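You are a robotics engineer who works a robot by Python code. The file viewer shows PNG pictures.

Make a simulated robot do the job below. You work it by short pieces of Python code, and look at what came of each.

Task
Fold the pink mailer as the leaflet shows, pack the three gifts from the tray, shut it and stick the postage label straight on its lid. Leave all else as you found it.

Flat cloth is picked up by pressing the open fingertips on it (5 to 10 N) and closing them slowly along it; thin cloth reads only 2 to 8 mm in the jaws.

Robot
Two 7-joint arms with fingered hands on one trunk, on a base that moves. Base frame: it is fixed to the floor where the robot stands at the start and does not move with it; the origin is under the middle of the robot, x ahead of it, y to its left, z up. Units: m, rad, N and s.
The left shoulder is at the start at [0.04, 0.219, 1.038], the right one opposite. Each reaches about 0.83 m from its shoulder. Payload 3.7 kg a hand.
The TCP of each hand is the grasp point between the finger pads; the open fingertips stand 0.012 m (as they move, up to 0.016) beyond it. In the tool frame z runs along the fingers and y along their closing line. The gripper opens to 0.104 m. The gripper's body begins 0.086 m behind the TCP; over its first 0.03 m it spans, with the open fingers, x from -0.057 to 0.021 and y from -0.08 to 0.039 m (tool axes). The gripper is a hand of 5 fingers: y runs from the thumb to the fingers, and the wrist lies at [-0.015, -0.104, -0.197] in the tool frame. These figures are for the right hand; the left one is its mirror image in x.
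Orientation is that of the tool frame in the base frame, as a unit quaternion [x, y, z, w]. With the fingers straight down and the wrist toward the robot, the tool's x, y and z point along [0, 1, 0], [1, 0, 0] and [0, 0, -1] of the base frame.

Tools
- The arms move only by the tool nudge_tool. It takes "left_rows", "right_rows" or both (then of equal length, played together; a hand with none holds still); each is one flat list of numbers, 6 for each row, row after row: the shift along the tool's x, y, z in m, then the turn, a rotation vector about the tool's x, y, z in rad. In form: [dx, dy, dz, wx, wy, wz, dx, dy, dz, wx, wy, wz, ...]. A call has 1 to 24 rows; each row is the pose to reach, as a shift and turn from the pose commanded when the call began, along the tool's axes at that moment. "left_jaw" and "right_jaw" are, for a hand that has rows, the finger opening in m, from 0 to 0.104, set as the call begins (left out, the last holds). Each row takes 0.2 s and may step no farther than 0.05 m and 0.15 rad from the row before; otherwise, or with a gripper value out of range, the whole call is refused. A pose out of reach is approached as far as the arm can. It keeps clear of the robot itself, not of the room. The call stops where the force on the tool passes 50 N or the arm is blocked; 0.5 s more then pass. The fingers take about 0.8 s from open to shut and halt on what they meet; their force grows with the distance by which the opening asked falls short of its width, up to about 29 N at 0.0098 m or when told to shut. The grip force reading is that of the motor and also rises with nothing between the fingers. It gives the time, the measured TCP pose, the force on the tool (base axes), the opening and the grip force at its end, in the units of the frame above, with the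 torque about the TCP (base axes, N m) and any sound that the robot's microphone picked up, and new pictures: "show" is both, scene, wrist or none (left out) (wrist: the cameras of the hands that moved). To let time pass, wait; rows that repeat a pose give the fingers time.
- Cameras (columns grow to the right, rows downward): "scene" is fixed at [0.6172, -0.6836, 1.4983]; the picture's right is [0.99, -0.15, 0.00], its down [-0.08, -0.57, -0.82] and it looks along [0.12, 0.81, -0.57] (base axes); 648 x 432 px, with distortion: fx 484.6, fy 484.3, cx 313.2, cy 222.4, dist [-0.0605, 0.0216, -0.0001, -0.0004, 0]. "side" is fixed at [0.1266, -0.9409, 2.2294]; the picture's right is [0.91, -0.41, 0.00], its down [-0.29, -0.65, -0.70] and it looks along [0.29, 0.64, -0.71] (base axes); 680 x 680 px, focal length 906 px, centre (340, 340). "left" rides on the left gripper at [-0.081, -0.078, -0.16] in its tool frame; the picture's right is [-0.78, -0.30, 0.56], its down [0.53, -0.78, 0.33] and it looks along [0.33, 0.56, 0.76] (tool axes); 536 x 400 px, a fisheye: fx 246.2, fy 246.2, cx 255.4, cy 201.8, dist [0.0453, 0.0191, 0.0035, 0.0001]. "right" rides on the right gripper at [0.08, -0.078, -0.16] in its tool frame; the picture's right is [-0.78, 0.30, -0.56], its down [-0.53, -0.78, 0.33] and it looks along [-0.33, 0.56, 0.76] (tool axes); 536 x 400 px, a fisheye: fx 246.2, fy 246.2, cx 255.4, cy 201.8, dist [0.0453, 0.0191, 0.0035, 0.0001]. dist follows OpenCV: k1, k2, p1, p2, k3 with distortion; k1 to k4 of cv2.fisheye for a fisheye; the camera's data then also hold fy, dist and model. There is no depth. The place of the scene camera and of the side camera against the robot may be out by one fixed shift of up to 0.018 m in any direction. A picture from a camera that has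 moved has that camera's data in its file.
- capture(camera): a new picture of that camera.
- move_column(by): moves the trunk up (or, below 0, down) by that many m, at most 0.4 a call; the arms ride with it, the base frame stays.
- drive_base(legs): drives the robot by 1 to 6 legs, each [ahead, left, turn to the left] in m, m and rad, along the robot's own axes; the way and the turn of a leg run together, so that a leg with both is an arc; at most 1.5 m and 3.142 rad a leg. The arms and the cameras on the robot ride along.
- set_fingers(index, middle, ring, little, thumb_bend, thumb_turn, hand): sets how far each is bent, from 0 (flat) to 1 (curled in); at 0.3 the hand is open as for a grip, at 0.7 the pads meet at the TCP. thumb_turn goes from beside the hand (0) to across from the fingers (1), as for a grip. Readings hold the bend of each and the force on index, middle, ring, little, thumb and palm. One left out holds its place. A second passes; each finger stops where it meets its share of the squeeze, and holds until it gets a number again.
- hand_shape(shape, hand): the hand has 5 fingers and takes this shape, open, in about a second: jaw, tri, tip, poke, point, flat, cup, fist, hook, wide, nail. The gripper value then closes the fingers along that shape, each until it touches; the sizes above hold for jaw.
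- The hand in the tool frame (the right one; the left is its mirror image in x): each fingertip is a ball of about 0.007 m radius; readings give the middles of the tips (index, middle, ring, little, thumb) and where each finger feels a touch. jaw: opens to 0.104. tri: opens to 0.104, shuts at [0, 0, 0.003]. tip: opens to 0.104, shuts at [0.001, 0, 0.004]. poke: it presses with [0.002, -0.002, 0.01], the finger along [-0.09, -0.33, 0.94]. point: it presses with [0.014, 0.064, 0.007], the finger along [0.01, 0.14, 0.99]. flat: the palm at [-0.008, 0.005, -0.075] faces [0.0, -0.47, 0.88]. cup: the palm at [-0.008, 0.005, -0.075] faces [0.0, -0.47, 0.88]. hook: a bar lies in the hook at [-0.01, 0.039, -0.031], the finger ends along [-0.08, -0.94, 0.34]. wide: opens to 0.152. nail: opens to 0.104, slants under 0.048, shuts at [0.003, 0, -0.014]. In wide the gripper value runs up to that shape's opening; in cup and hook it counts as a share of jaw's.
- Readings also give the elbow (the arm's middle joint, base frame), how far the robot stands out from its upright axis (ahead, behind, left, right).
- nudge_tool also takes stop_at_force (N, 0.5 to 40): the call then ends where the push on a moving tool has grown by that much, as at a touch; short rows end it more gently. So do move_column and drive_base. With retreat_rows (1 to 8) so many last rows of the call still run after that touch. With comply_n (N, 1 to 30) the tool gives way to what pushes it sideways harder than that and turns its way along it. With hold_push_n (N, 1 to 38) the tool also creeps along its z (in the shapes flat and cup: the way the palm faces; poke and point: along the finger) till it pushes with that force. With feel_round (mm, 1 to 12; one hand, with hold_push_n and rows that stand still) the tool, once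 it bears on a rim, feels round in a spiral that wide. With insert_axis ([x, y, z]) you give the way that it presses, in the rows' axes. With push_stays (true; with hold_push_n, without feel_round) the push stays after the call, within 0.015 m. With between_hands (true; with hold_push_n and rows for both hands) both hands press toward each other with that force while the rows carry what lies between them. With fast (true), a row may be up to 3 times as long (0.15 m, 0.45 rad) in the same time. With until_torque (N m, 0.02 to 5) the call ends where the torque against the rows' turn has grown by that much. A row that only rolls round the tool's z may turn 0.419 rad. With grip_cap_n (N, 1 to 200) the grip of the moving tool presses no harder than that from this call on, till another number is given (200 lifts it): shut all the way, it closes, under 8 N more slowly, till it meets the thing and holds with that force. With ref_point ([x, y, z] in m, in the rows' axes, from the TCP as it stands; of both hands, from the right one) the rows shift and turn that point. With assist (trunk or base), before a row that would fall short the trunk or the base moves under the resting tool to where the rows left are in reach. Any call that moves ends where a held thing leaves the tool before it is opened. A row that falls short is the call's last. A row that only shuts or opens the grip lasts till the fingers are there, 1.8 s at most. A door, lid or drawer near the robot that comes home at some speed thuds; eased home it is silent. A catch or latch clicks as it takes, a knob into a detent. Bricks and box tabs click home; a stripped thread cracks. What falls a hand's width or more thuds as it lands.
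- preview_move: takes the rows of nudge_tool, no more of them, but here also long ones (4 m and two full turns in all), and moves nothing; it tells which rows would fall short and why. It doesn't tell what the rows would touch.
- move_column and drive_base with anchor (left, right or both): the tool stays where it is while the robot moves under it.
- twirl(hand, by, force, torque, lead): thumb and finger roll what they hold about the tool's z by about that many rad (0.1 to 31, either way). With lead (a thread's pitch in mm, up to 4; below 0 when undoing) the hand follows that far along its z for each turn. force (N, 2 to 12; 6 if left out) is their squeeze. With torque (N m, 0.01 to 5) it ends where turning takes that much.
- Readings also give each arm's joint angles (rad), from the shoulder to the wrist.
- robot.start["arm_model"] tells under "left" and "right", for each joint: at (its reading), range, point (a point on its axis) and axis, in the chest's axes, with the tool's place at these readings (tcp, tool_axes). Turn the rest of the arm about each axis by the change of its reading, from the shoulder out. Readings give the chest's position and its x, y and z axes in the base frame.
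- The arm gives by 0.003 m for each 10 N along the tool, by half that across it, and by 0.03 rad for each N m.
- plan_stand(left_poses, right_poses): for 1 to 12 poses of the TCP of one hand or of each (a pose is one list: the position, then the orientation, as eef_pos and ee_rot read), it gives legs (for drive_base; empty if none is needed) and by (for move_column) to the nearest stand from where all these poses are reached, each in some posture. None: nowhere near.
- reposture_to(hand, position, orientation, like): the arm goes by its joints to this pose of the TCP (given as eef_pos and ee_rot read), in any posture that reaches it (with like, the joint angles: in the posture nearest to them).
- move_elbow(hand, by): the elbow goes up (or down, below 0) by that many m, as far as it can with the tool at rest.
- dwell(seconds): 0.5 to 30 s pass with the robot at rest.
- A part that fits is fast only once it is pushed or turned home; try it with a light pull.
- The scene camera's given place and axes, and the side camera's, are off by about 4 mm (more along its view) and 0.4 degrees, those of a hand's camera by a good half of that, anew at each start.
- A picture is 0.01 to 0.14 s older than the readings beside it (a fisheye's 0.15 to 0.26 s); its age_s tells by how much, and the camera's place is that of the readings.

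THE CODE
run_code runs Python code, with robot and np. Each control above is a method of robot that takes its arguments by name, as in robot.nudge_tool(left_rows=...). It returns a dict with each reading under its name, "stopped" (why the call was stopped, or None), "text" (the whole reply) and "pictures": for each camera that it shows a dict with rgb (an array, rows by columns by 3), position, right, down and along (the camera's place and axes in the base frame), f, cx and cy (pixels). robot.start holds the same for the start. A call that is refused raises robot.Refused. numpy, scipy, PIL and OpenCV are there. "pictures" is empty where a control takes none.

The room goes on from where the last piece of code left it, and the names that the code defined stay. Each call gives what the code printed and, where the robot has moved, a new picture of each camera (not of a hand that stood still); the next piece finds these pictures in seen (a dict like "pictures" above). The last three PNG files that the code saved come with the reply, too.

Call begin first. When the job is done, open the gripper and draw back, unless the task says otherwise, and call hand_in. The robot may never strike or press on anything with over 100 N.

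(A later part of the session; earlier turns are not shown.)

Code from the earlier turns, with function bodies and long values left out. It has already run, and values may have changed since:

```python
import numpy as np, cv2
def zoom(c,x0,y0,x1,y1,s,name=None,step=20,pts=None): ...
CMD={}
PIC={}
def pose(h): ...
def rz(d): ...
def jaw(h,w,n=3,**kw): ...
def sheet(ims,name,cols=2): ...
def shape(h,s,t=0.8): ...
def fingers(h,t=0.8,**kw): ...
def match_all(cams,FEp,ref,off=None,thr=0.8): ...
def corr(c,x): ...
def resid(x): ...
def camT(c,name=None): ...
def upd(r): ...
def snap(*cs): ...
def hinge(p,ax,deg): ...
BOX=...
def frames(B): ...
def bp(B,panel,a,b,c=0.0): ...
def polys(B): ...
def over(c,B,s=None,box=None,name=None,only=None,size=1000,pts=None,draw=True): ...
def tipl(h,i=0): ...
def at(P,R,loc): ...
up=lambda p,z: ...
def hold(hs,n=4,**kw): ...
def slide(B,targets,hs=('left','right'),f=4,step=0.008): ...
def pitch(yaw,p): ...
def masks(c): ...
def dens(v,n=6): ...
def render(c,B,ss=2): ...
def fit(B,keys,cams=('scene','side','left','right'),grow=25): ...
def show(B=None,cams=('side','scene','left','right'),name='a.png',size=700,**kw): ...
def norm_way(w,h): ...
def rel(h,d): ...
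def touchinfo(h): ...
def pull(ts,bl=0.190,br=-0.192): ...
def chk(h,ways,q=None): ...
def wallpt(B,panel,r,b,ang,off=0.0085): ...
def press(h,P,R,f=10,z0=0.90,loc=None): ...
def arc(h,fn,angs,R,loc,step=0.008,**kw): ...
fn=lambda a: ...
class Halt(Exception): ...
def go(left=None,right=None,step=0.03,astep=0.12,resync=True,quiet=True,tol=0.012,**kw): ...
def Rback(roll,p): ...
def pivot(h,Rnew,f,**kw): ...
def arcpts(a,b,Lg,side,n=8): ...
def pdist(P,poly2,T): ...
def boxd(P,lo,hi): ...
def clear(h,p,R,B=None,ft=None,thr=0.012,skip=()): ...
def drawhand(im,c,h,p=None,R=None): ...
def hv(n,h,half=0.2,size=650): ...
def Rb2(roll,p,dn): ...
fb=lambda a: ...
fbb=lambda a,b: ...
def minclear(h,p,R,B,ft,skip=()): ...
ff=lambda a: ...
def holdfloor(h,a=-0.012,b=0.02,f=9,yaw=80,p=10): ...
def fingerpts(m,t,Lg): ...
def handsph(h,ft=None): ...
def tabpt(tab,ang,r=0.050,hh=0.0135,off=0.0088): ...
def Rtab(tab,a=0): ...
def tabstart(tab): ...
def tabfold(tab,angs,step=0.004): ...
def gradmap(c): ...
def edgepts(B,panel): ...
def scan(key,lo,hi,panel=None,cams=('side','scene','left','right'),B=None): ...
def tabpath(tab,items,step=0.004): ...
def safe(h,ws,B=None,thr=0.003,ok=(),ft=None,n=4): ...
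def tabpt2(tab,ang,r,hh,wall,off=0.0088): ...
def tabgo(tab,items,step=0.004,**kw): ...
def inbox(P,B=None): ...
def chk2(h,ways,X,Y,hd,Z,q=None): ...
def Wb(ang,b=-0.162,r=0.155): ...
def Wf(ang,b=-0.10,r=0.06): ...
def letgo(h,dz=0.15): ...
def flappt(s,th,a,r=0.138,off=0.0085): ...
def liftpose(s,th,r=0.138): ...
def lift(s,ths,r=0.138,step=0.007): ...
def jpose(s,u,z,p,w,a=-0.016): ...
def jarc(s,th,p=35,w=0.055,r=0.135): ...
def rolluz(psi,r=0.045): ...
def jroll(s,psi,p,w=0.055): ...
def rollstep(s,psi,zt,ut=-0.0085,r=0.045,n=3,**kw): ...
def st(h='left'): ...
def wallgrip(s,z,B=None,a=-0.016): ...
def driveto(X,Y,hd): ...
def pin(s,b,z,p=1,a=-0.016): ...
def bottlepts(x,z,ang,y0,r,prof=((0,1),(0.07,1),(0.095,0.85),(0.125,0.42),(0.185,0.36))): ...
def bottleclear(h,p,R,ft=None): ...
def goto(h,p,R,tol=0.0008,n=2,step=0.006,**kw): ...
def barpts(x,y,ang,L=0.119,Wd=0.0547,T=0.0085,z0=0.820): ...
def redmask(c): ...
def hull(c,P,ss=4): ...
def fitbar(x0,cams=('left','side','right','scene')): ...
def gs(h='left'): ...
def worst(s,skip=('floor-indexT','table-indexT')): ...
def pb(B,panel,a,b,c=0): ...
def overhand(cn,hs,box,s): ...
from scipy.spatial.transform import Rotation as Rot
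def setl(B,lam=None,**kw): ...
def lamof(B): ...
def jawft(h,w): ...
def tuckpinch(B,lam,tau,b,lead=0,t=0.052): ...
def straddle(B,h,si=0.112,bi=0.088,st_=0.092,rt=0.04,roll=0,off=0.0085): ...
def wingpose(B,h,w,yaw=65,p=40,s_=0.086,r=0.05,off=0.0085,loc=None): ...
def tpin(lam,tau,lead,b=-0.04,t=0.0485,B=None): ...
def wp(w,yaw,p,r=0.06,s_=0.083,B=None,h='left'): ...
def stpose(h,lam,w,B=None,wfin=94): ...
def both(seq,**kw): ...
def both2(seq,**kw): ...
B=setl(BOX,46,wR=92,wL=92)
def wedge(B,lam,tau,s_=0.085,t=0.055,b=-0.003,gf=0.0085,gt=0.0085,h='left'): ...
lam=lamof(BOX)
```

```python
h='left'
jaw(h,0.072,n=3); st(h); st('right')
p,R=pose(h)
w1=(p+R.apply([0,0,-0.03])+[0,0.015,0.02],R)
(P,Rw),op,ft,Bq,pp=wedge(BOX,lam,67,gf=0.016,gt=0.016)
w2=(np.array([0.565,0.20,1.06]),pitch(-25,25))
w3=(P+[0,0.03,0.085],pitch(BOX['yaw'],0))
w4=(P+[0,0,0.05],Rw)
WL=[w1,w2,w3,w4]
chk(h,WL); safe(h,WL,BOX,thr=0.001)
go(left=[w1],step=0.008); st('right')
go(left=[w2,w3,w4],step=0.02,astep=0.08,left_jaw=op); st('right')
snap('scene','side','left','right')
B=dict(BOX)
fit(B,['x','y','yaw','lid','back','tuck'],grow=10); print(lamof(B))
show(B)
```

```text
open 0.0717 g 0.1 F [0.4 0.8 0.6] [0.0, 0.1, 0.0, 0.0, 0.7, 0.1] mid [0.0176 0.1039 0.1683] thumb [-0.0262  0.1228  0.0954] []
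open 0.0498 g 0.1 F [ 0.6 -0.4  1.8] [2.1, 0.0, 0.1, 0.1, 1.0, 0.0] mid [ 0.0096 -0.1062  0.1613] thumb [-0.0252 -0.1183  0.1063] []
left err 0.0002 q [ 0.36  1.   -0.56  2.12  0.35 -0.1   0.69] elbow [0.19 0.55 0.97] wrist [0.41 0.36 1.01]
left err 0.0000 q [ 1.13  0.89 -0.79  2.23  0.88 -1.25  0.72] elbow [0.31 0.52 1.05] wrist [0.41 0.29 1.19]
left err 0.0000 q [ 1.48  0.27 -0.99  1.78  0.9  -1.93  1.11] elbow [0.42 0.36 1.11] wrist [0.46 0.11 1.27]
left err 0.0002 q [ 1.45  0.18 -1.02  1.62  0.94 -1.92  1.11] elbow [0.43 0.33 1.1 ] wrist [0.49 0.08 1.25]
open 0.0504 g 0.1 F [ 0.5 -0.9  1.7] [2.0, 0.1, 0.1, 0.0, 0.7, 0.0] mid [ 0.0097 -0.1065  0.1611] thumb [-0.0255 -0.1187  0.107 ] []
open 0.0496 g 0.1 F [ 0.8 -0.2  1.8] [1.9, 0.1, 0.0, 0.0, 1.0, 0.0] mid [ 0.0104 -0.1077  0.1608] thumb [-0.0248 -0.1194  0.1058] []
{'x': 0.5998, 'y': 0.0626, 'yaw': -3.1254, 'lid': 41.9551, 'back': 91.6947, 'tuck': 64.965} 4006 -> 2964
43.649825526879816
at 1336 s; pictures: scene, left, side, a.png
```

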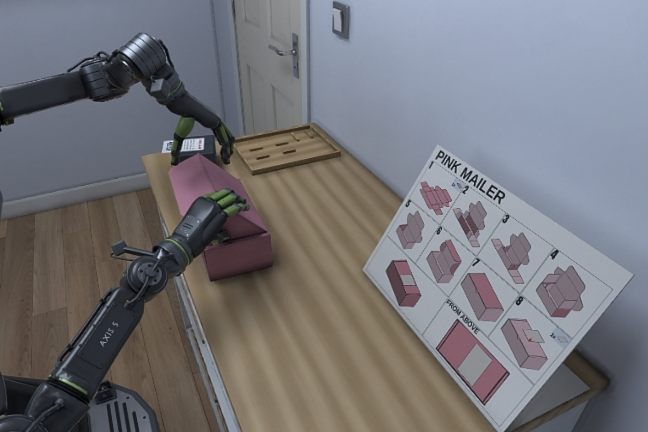

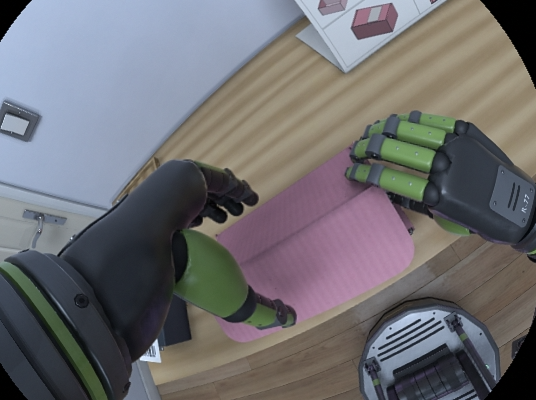

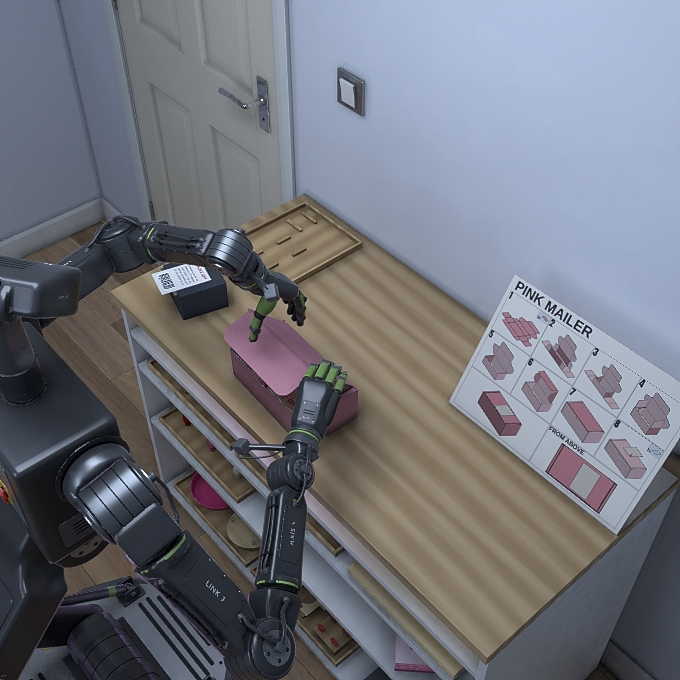

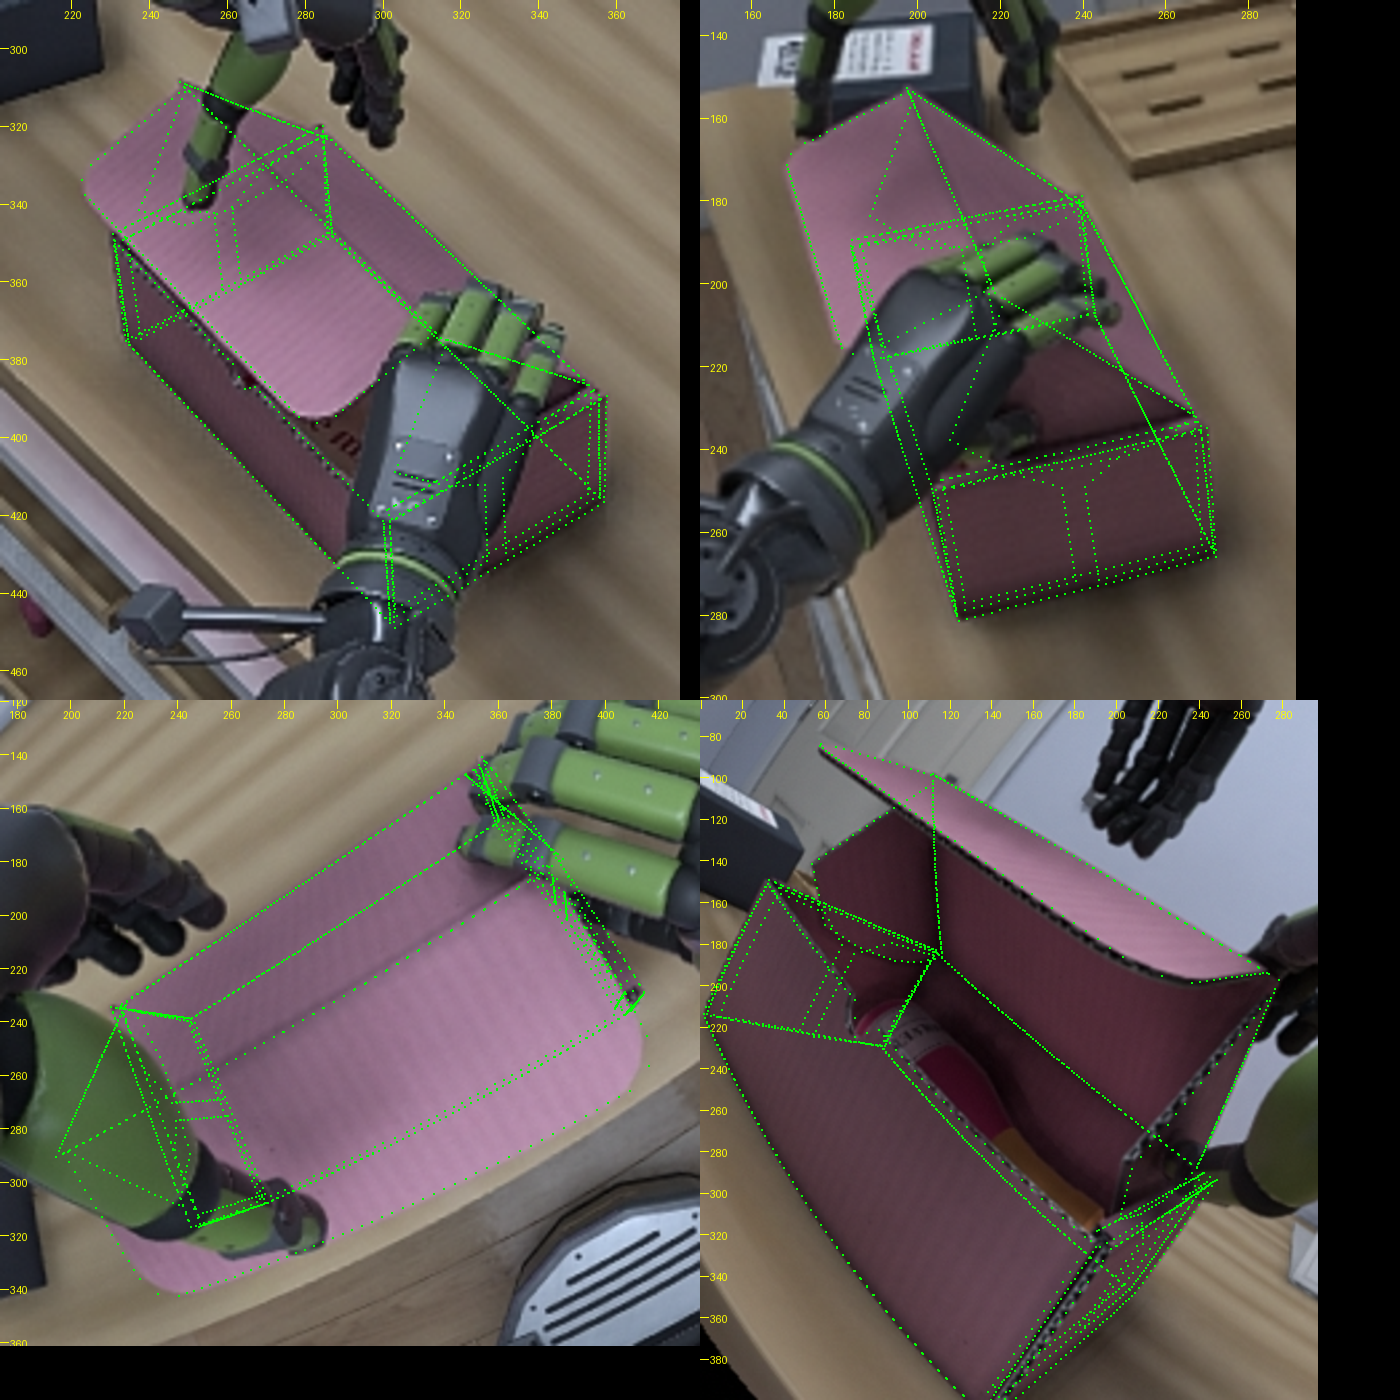

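```python
BOX.update(B)
h='left'
(P,R),op,ft,Bq,pp=wedge(BOX,44.5,72)
print(op,pp)
go(left=[(P+R.apply([0,0,-0.02]),R)],step=0.008,astep=0.04,left_jaw=op); print(np.round([tipl(h,i) for i in (0,1,4)],4),np.round(ft[[0,1,4]],4))
go(left=[(P,R)],step=0.002,stop_at_force=4); st(h); st('right'); print(inbox(pose(h)[0]),inbox(P))
```

```text
0.0768555228297615 -6.198442084167637
[[-0.0066  0.045   0.0042]
 [ 0.011   0.0448  0.004 ]
 [-0.0003 -0.0476  0.0031]] [[-0.0055  0.0459  0.004 ]
 [ 0.011   0.0459  0.004 ]
 [ 0.     -0.0459  0.0026]]
open 0.0806 g 4.6 F [ 0.8 -0.7  3. ] [0.9, 0.8, 0.0, 0.0, 0.9, 0.0] mid [0.0099 0.0105 0.1508] thumb [-0.0823 -0.0012  0.159 ] []
open 0.0503 g 0.1 F [ 0.2 -0.5 -0.3] [0.1, 0.0, 0.0, 0.0, 0.7, 0.1] mid [ 0.0114 -0.1059  0.1605] thumb [-0.0236 -0.1189  0.1063] []
[-0.0353 -0.0006  0.1583] [-0.0338 -0.003   0.1573]
at 1341 s; pictures: scene, left, side
```

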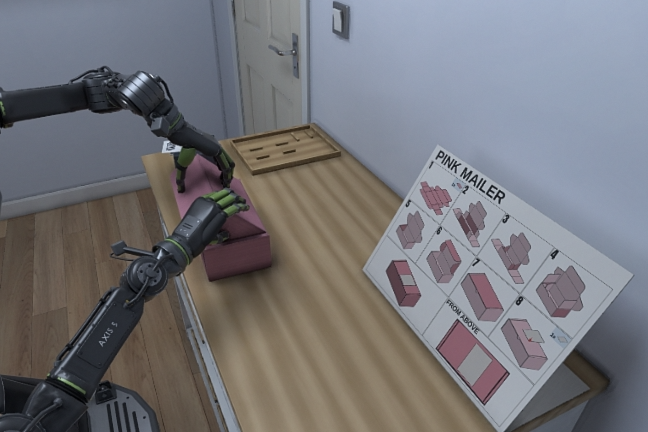

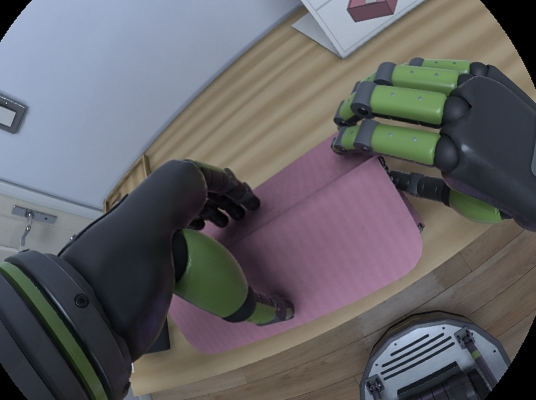

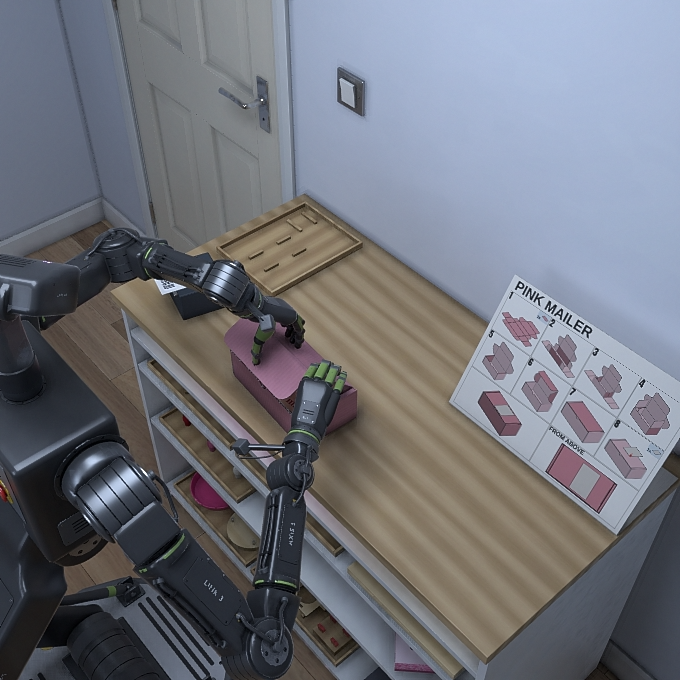

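```python
h='right'
jaw(h,0.072,n=3); st(h); st('left')
p,R=pose(h)
w1=(p+R.apply([0,0,-0.02])+[0,-0.03,0.02],R)
w2=(np.array([0.61,-0.15,0.97]),pitch(55,50))
w3=(np.array([0.665,-0.135,0.94]),pitch(65,47))
chk(h,[w1,w2,w3]); safe(h,[w1,w2],BOX,thr=0.001); print(clear(h,*w3,BOX,ft=jawft(h,0.02),thr=0.05))
go(right=[w1],step=0.008); st('left')
go(right=[w2],step=0.02,astep=0.08)
go(right=[w3],step=0.015,astep=0.08,right_jaw=0.02); st('left')
snap('scene','side','left','right')
B=setl(BOX,45,tuck=72)
fit(B,['x','y','yaw','lid','back','tuck'],grow=10); print(lamof(B))
show(B)
```

```text
open 0.0737 g 0.0 F [-0.7 -0.1  0.1] [0.1, 0.0, 0.0, 0.0, 0.0, 0.1] mid [ 0.0166 -0.1034  0.1686] thumb [-0.0274 -0.1229  0.0957] []
open 0.0753 g 0.5 F [1.5 0.2 1.3] [1.0, 0.5, 0.3, 0.0, 0.5, 0.0] mid [0.007  0.0104 0.151 ] thumb [-0.0789 -0.0011  0.159 ] []
right err 0.0000 q [ 0.16  0.94 -0.39  2.22  0.04 -0.23  0.88] elbow [ 0.17 -0.4   0.94] wrist [ 0.39 -0.22  1.  ]
right err 0.0002 q [ 0.97  1.22 -1.18  1.68 -0.05  0.52  1.35] elbow [ 0.23 -0.44  1.07] wrist [ 0.5  -0.34  1.02]
right err 0.0000 q [ 1.13  0.94 -1.29  1.22 -0.22  0.86  1.45] elbow [ 0.3  -0.4   1.05] wrist [ 0.59 -0.34  1.  ]

open 0.0729 g 0.7 F [ 0.3 -0.9  2. ] [0.1, 0.3, 0.2, 0.1, 0.5, 0.0] mid [0.0073 0.0105 0.1509] thumb [-0.0786 -0.001   0.1591] []
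open 0.0731 g 1.0 F [-0.3 -0.3  1. ] [0.0, 0.4, 0.1, 0.0, 0.8, 0.0] mid [0.0069 0.0099 0.1494] thumb [-0.0798 -0.0007  0.1584] []
{'x': 0.5979, 'y': 0.064, 'yaw': -3.4091, 'lid': 45.7723, 'back': 91.7648, 'tuck': 68.6488} 4690 -> 1794
47.537106117252414
at 1348 s; pictures: scene, right, left, side, a.png
```

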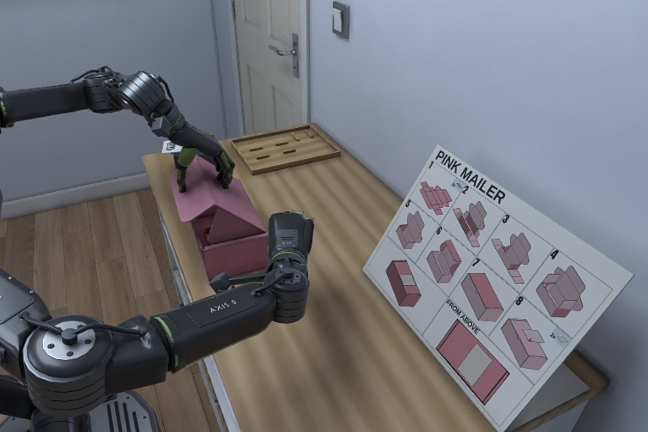

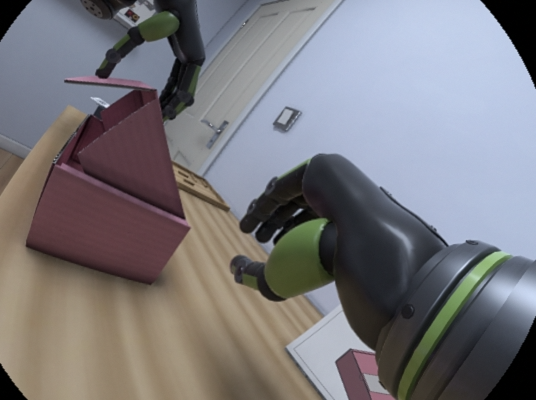

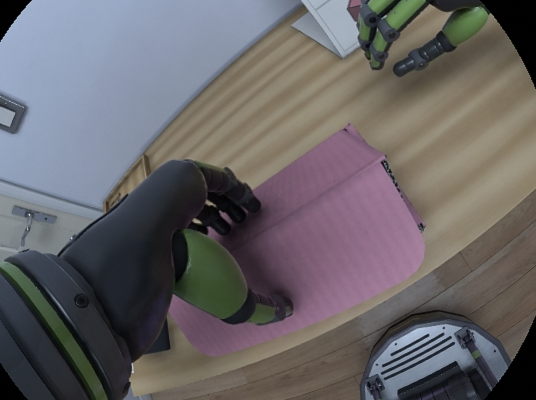

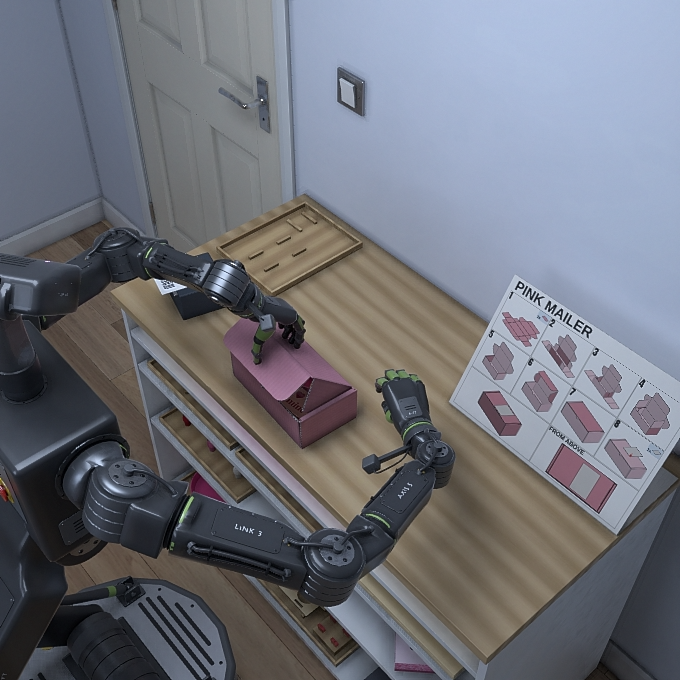

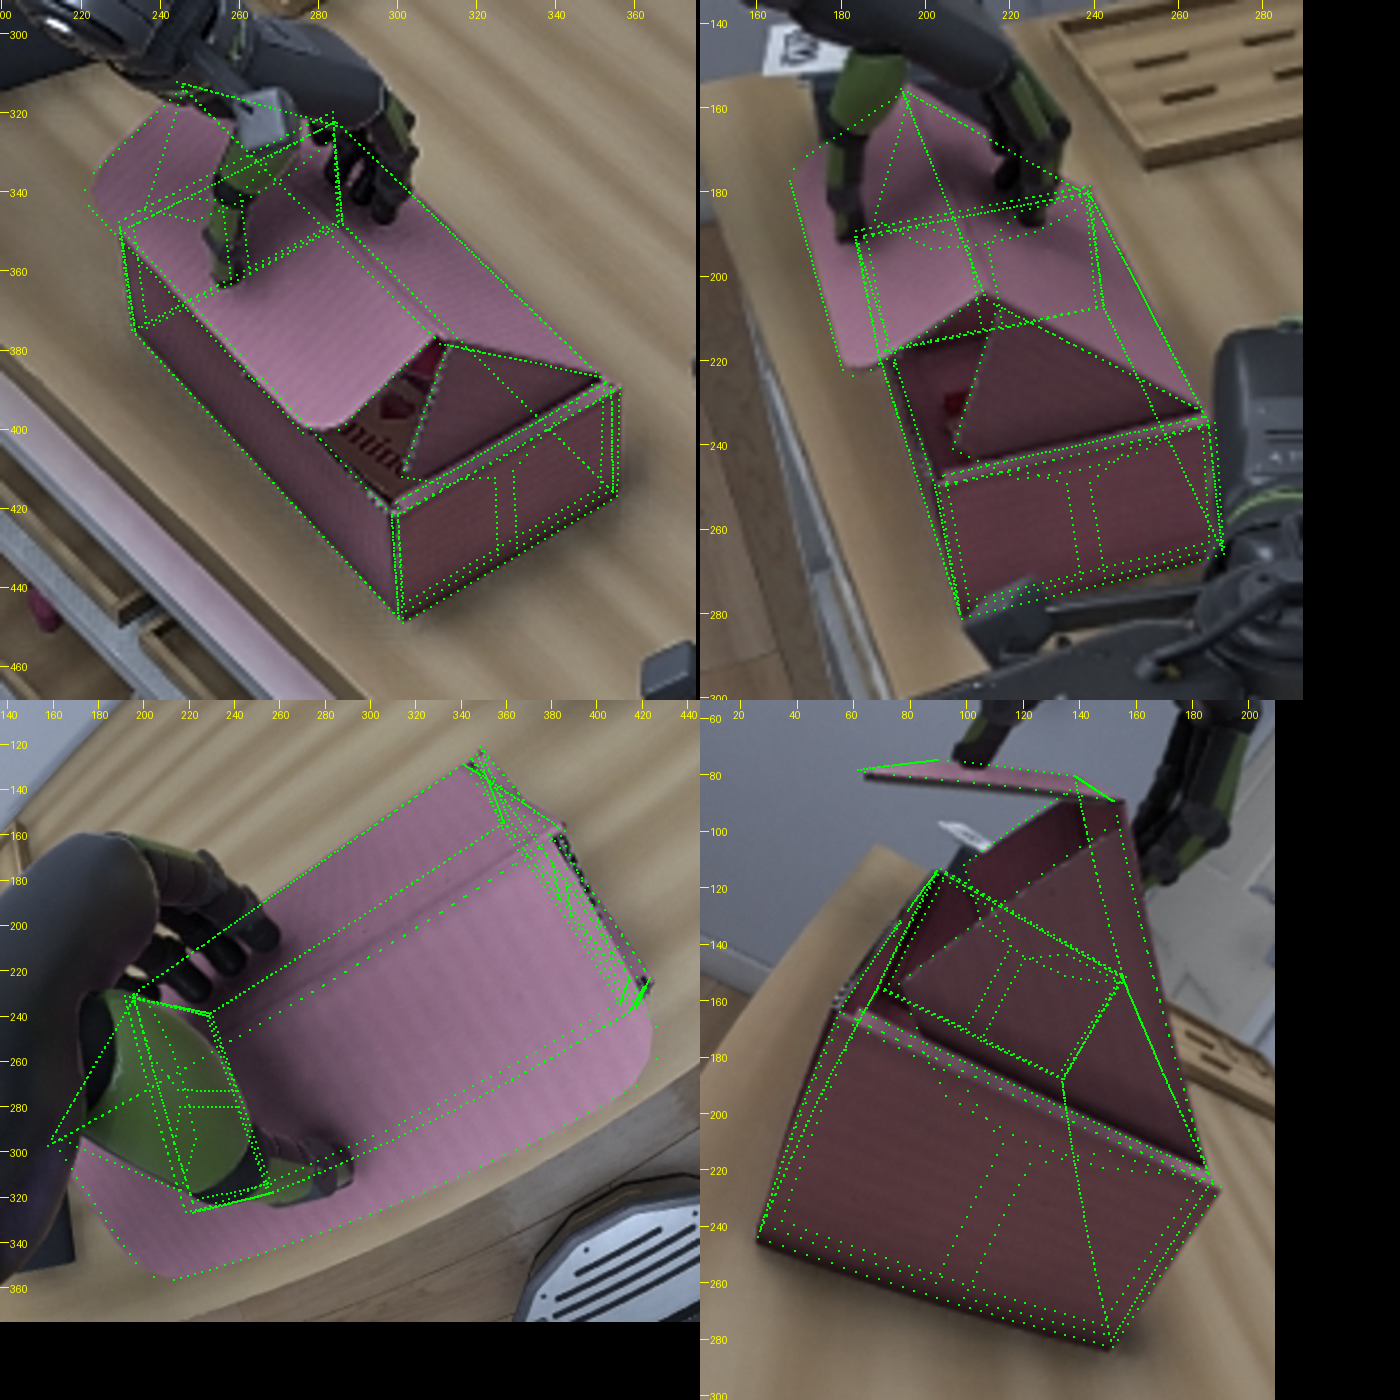

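```python
BOX.update(B)
h='left'
def meas(l,t,keys=('x','y','yaw','lid','back','tuck')):
    snap('scene','side','left','right')
    B=setl(BOX,l,tuck=t)
    fit(B,list(keys),cams=('scene','side','right'),grow=10)
    print('lam %.1f'%lamof(B),'tip',np.round(pb(B,'tuck',0.356,0,-0.0015),4))
    return B
for l,t in ((47.5,83),(48.5,95)):
    (P,R),op,ft,Bq,pp=wedge(BOX,l,t)
    go(left=[(P,R)],step=0.003,astep=0.04,left_jaw=op); st(h); print(op)
    B=meas(l,t); BOX.update(B)
show(B)
```

```text
open 0.0716 g 0.1 F [-0.1  0.2  0.9] [0.0, 0.1, 0.0, 0.1, 1.2, 0.0] mid [0.0031 0.0091 0.1454] thumb [-0.0817 -0.0002  0.1411] []
0.07211343466926415
{'x': 0.5981, 'y': 0.0634, 'yaw': -3.6497, 'lid': 49.1805, 'back': 90.8757, 'tuck': 77.0305} 1271 -> 669
lam 50.1 tip [-0.0949 -0.      0.1226]
open 0.0616 g 0.6 F [-0.3  0.4  2.8] [0.1, 0.8, 0.6, 0.0, 2.4, 0.1] mid [0.004  0.0093 0.1447] thumb [-0.07   -0.0021  0.1299] []
0.06604043585240284
{'x': 0.598, 'y': 0.0631, 'yaw': -3.5186, 'lid': 48.7977, 'back': 90.9934, 'tuck': 92.3707} 886 -> 590
lam 49.8 tip [-0.0812  0.      0.1087]
at 1351 s; pictures: scene, left, side, a.png
```

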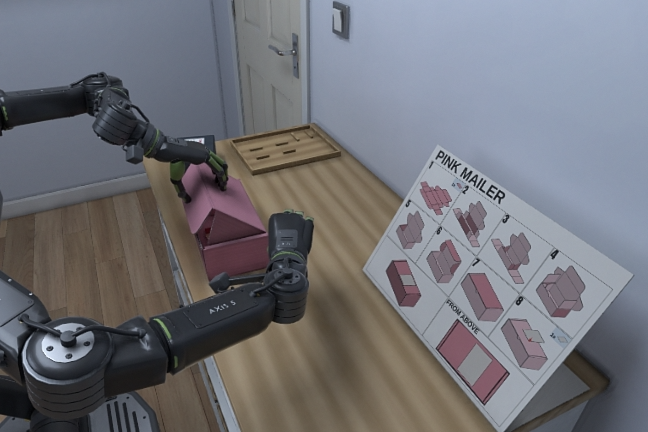

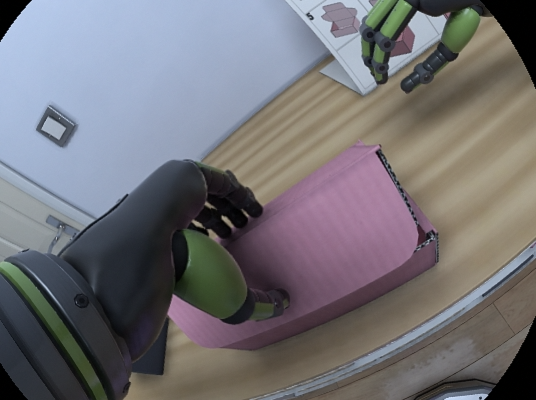

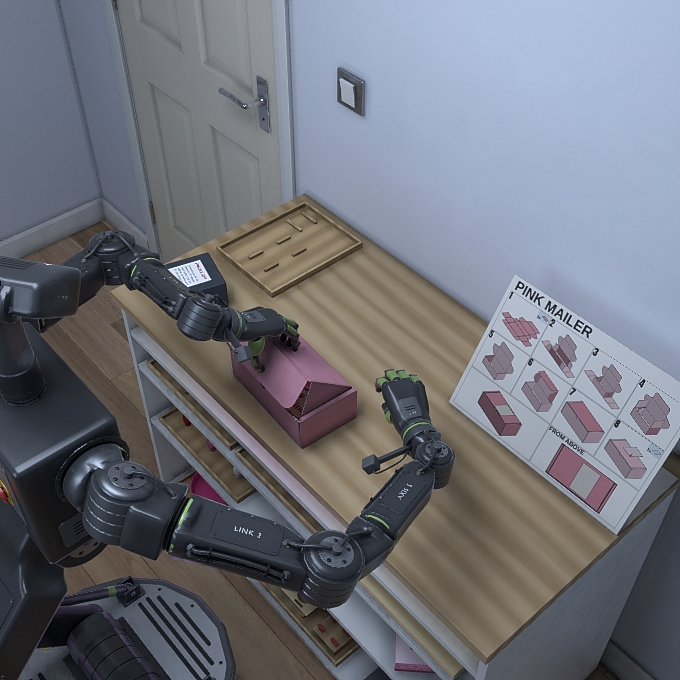

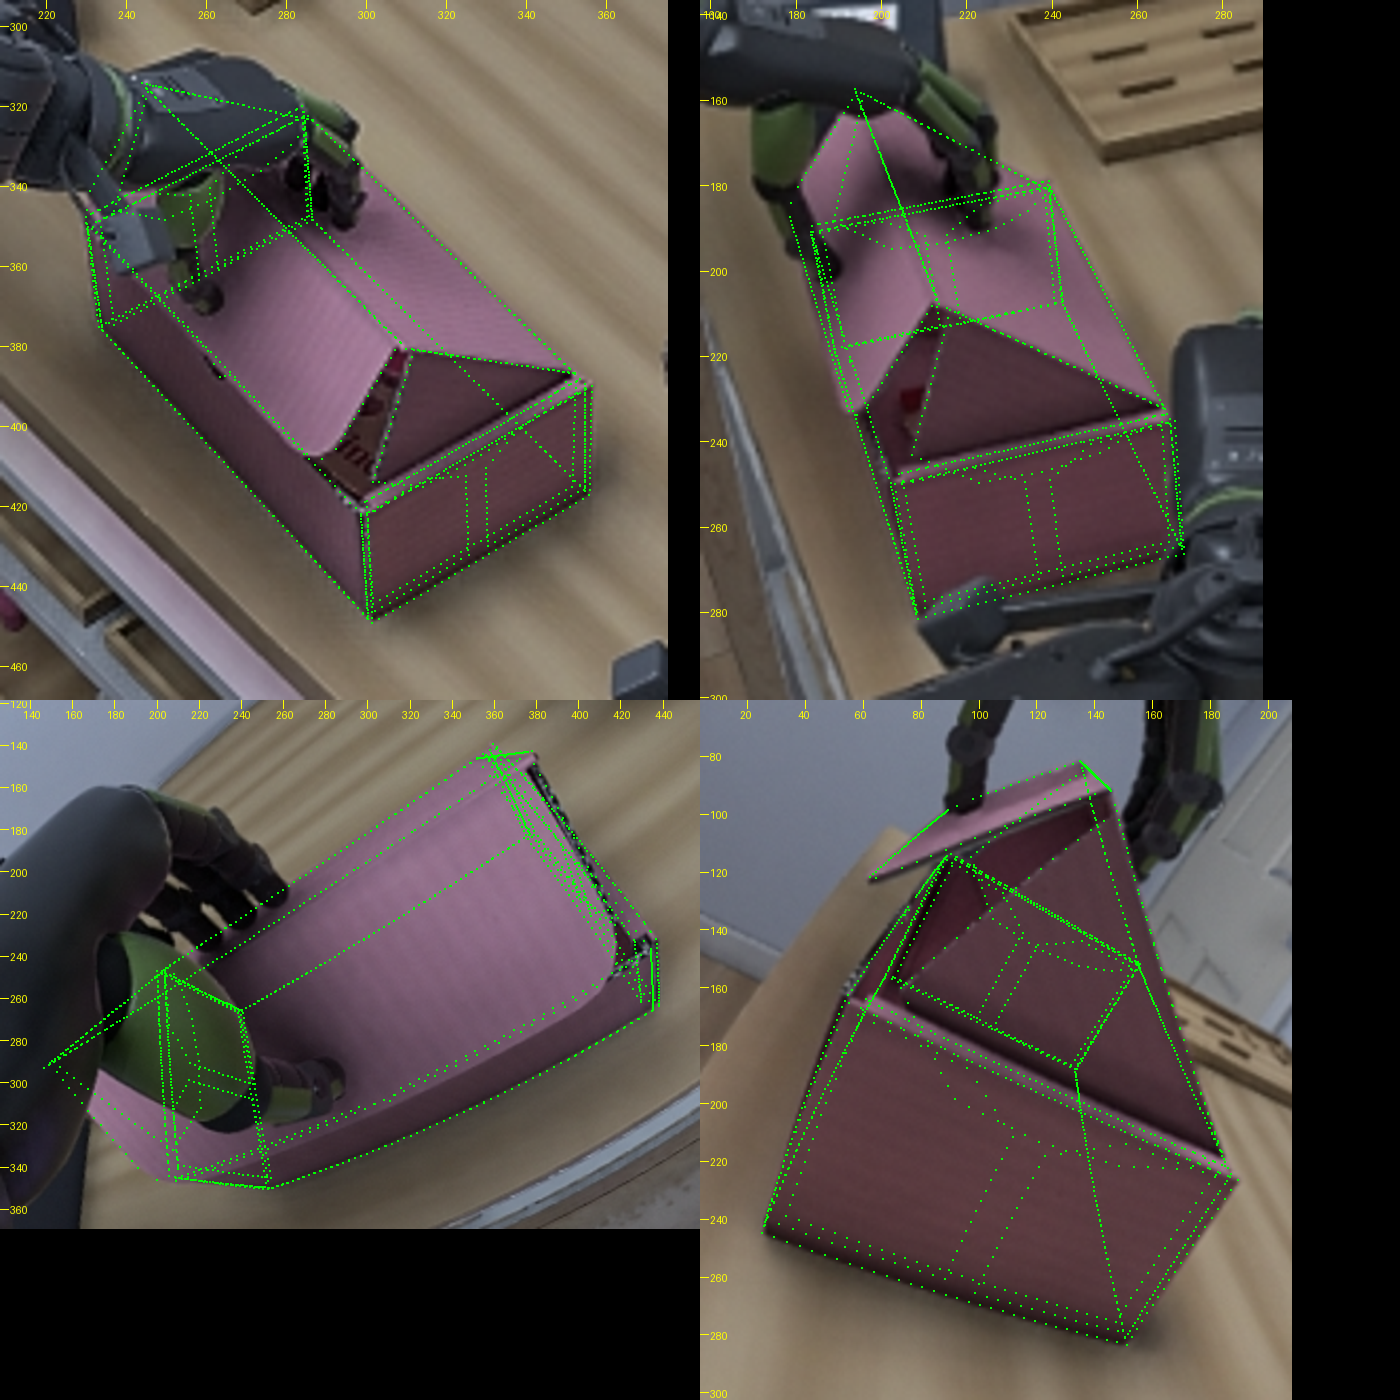

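```python
h='left'
(P,R),op,ft,Bq,pp=wedge(BOX,49.8,92.4,s_=0.0875,t=0.049); print('now',op,pp,np.round(P-pose(h)[0],4))
(P,R),op,ft,Bq,pp=wedge(BOX,51.5,105,s_=0.0875,t=0.049); print(op,pp,np.round(P-pose(h)[0],4))
go(left=[(P,R)],step=0.003,astep=0.04,left_jaw=op+0.005); st(h)
B=meas(52,104); BOX.update(B)
scan('front',82,95,B=B,cams=('right','scene','side'))
sheet([zoom(PIC['right'],30,70,160,200,6,pts=[bp(B,'tuck',0.356,b,0) for b in (-0.09,0,0.09)]+[bp(B,'front',-0.149,b,0) for b in (-0.12,-0.05,0.05,0.12)]),zoom(PIC['scene'],170,170,260,260,8.6)],'a.png')
```

```text
now 0.0613963727571326 8.97852436461475 [-0.0009 -0.0013  0.0017]
0.054933698061698705 17.577236645463415 [ 0.0012 -0.0015 -0.0048]
open 0.058 g 1.3 F [-2.2  0.7  2.1] [0.0, 0.5, 0.0, 0.0, 3.0, 0.1] mid [0.001  0.0081 0.144 ] thumb [-0.0675 -0.0007  0.1222] []
{'x': 0.5975, 'y': 0.0632, 'yaw': -3.3581, 'lid': 50.9886, 'back': 90.603, 'tuck': 98.1825} 1010 -> 598
lam 51.6 tip [-0.0751  0.      0.0998]
front 90.0 {'right': (94.0, 1.04), 'scene': (95.0, 0.56), 'side': (90.0, 0.78)}
at 1352 s; pictures: scene, left, side, a.png
```

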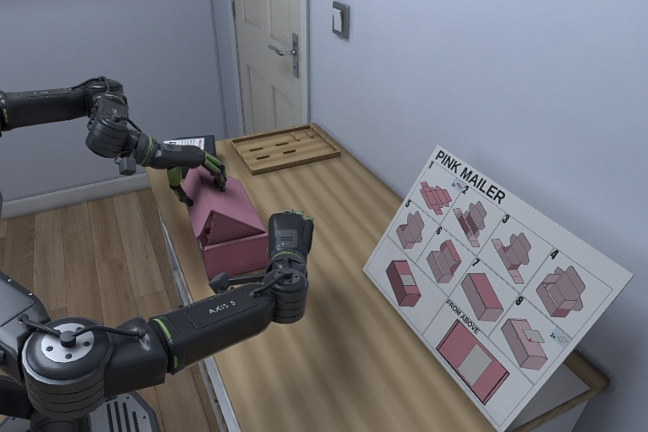

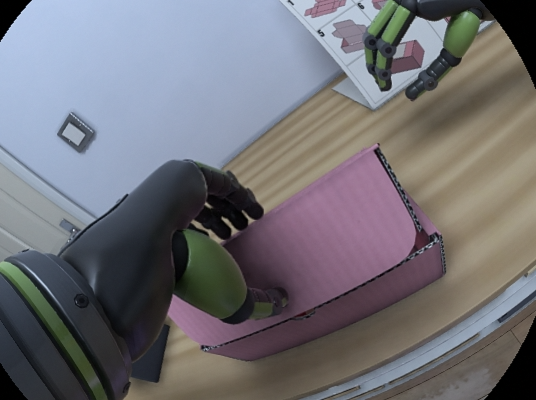

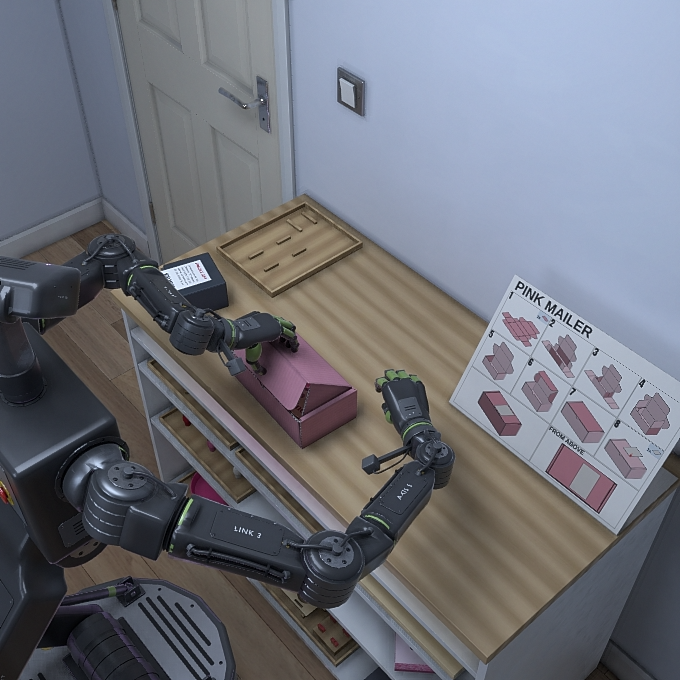

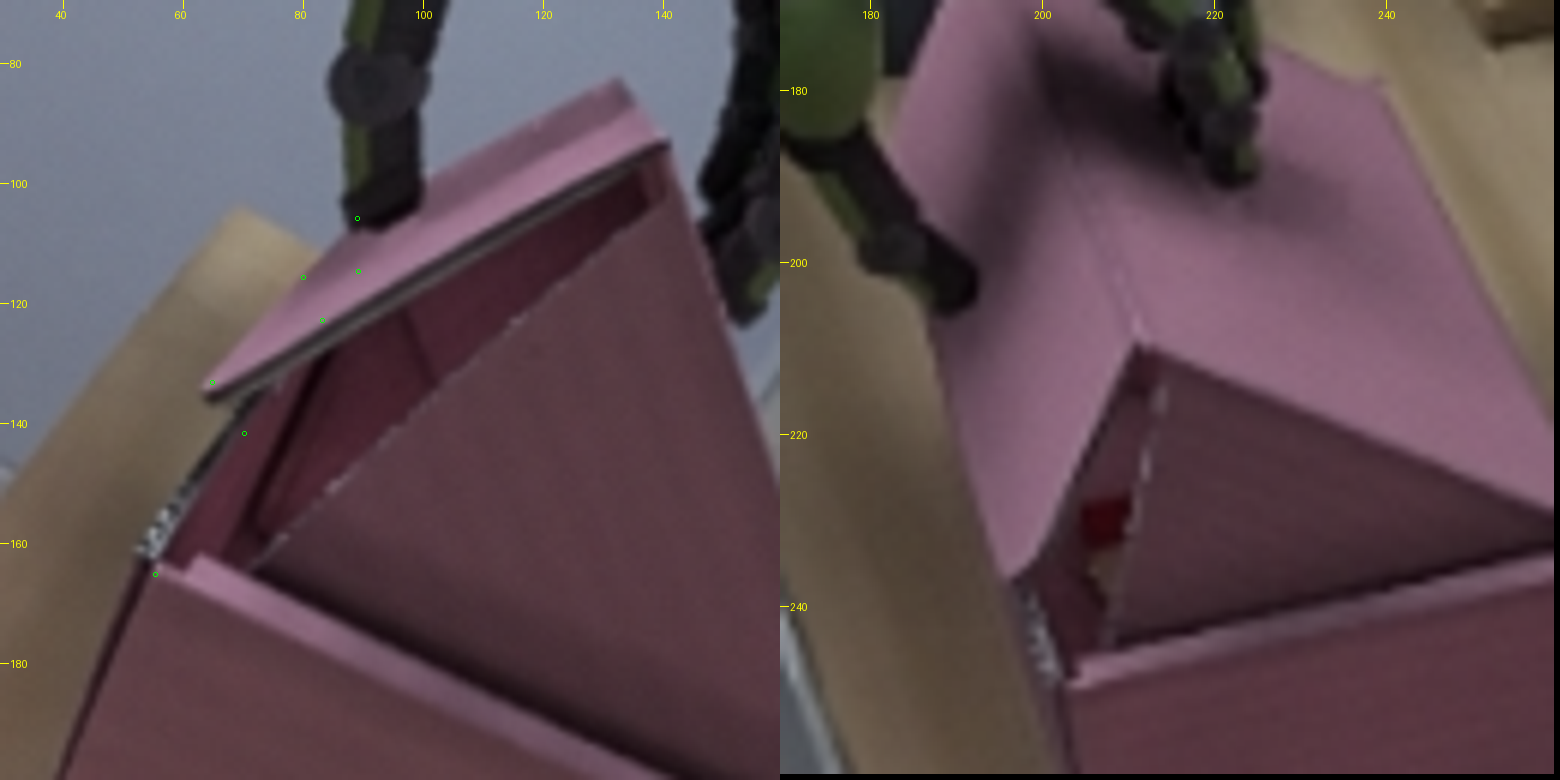

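```python
h='left'
BOX['front']=88
P,R=CMD[h] if isinstance(CMD[h],tuple) else (P,R)
P2=P+rz(BOX['yaw']).apply([0.004,0,-0.0015]); R2=pitch(BOX['yaw'],22)
go(left=[(P2,R2)],step=0.002,astep=0.03,left_jaw=0.0545); st(h)
B=meas(52.5,104); BOX.update(B)
sheet([zoom(PIC['right'],30,70,160,200,6,pts=[bp(B,'tuck',0.356,b,0) for b in (-0.09,0,0.09)]+[bp(B,'front',-0.149,b,0) for b in (-0.12,-0.05,0.05,0.12)]),zoom(PIC['scene'],170,170,260,260,8.6)],'a.png')
```

```text
open 0.0526 g 1.7 F [-2.4 -0.6  2.1] [1.2, 1.2, 0.0, 0.0, 3.1, 0.0] mid [0.0019 0.0093 0.1423] thumb [-0.0619 -0.0009  0.118 ] []
{'x': 0.6005, 'y': 0.0639, 'yaw': -3.2246, 'lid': 51.0002, 'back': 91.0763, 'tuck': 105.5062} 1675 -> 570
lam 52.1 tip [-0.0674  0.      0.0942]
at 1353 s; pictures: scene, left, side, a.png
```

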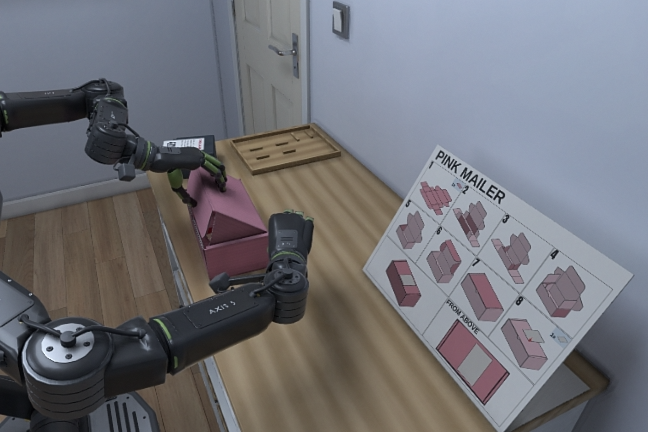

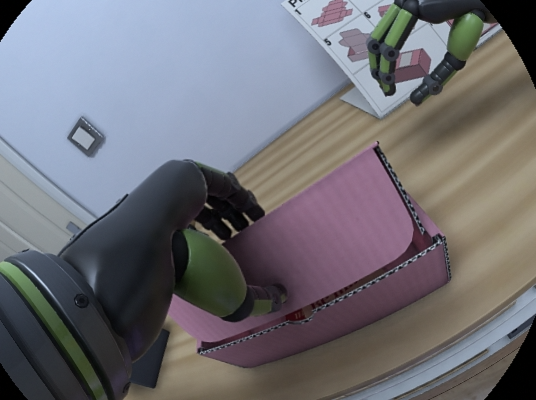

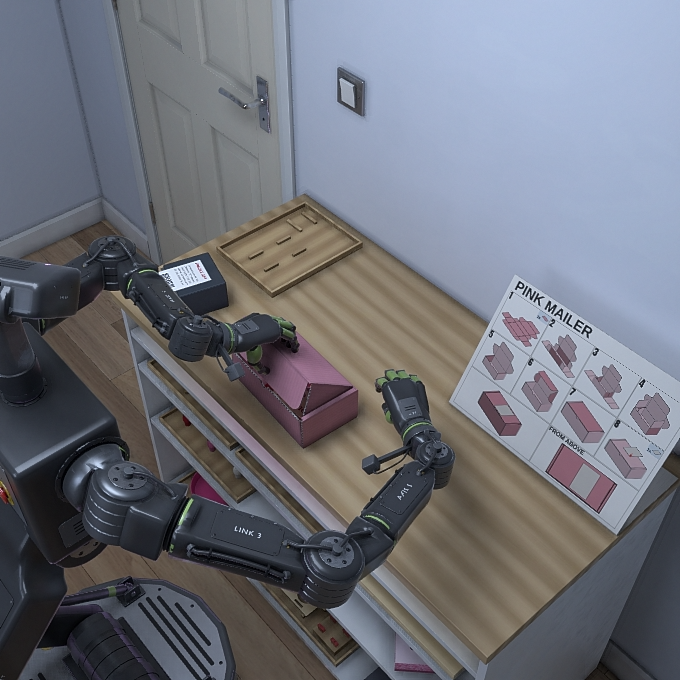

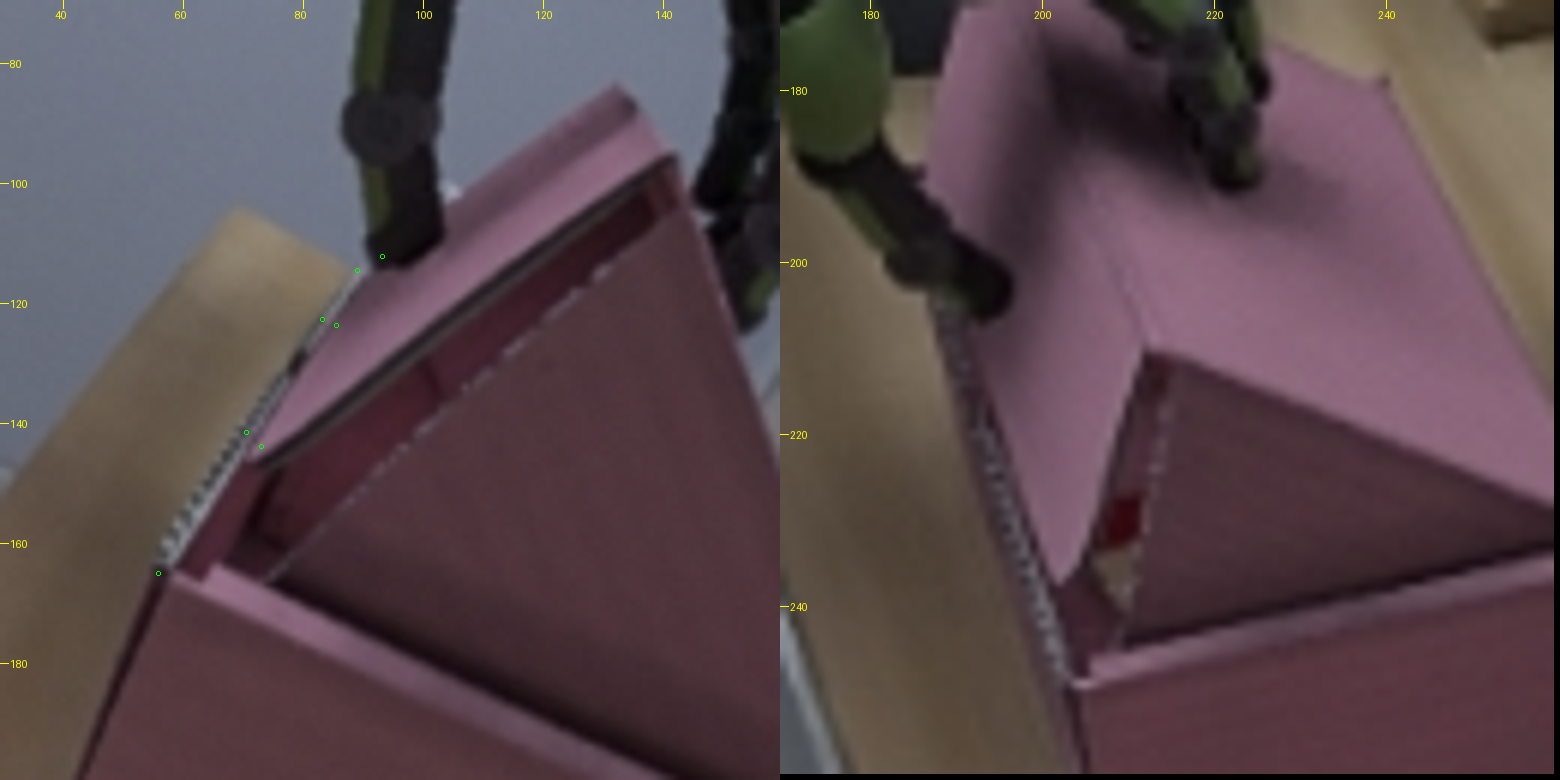

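```python
h='left'
def abouthinge(PR,deg,B=None,d=(0,0,0)):
    B=B or BOX
    H=bp(B,'lid',0.150,0,0); ax=rz(B['yaw']).apply([0,-1,0]); Q=Rot.from_rotvec(ax*np.radians(deg))
    return (H+Q.apply(PR[0]-H)+rz(B['yaw']).apply(d),Q*PR[1])
cur=(P2,R2)
cur=abouthinge(cur,3.5,d=(0.0007,0,0))
go(left=[cur],step=0.002,astep=0.02,stop_at_force=2.5); st(h)
B=meas(55.5,106); BOX.update(B)
def look2():
    sheet([zoom(PIC['right'],30,70,160,200,6),zoom(PIC['scene'],170,170,260,260,8.6),zoom(PIC['left'],180,180,480,400,3.5)],'a.png')
look2()
```

```text
open 0.0538 g 0.6 F [-3.   0.2  2.3] [0.0, 0.9, 0.0, 0.1, 3.0, 0.0] mid [-0.0018  0.0082  0.1375] thumb [-0.0644 -0.0014  0.1088] []
{'x': 0.601, 'y': 0.0632, 'yaw': -3.6611, 'lid': 54.5662, 'back': 91.0284, 'tuck': 103.7824} 583 -> 502
lam 55.6 tip [-0.0699  0.      0.0868]
at 1355 s; pictures: scene, left, side
```

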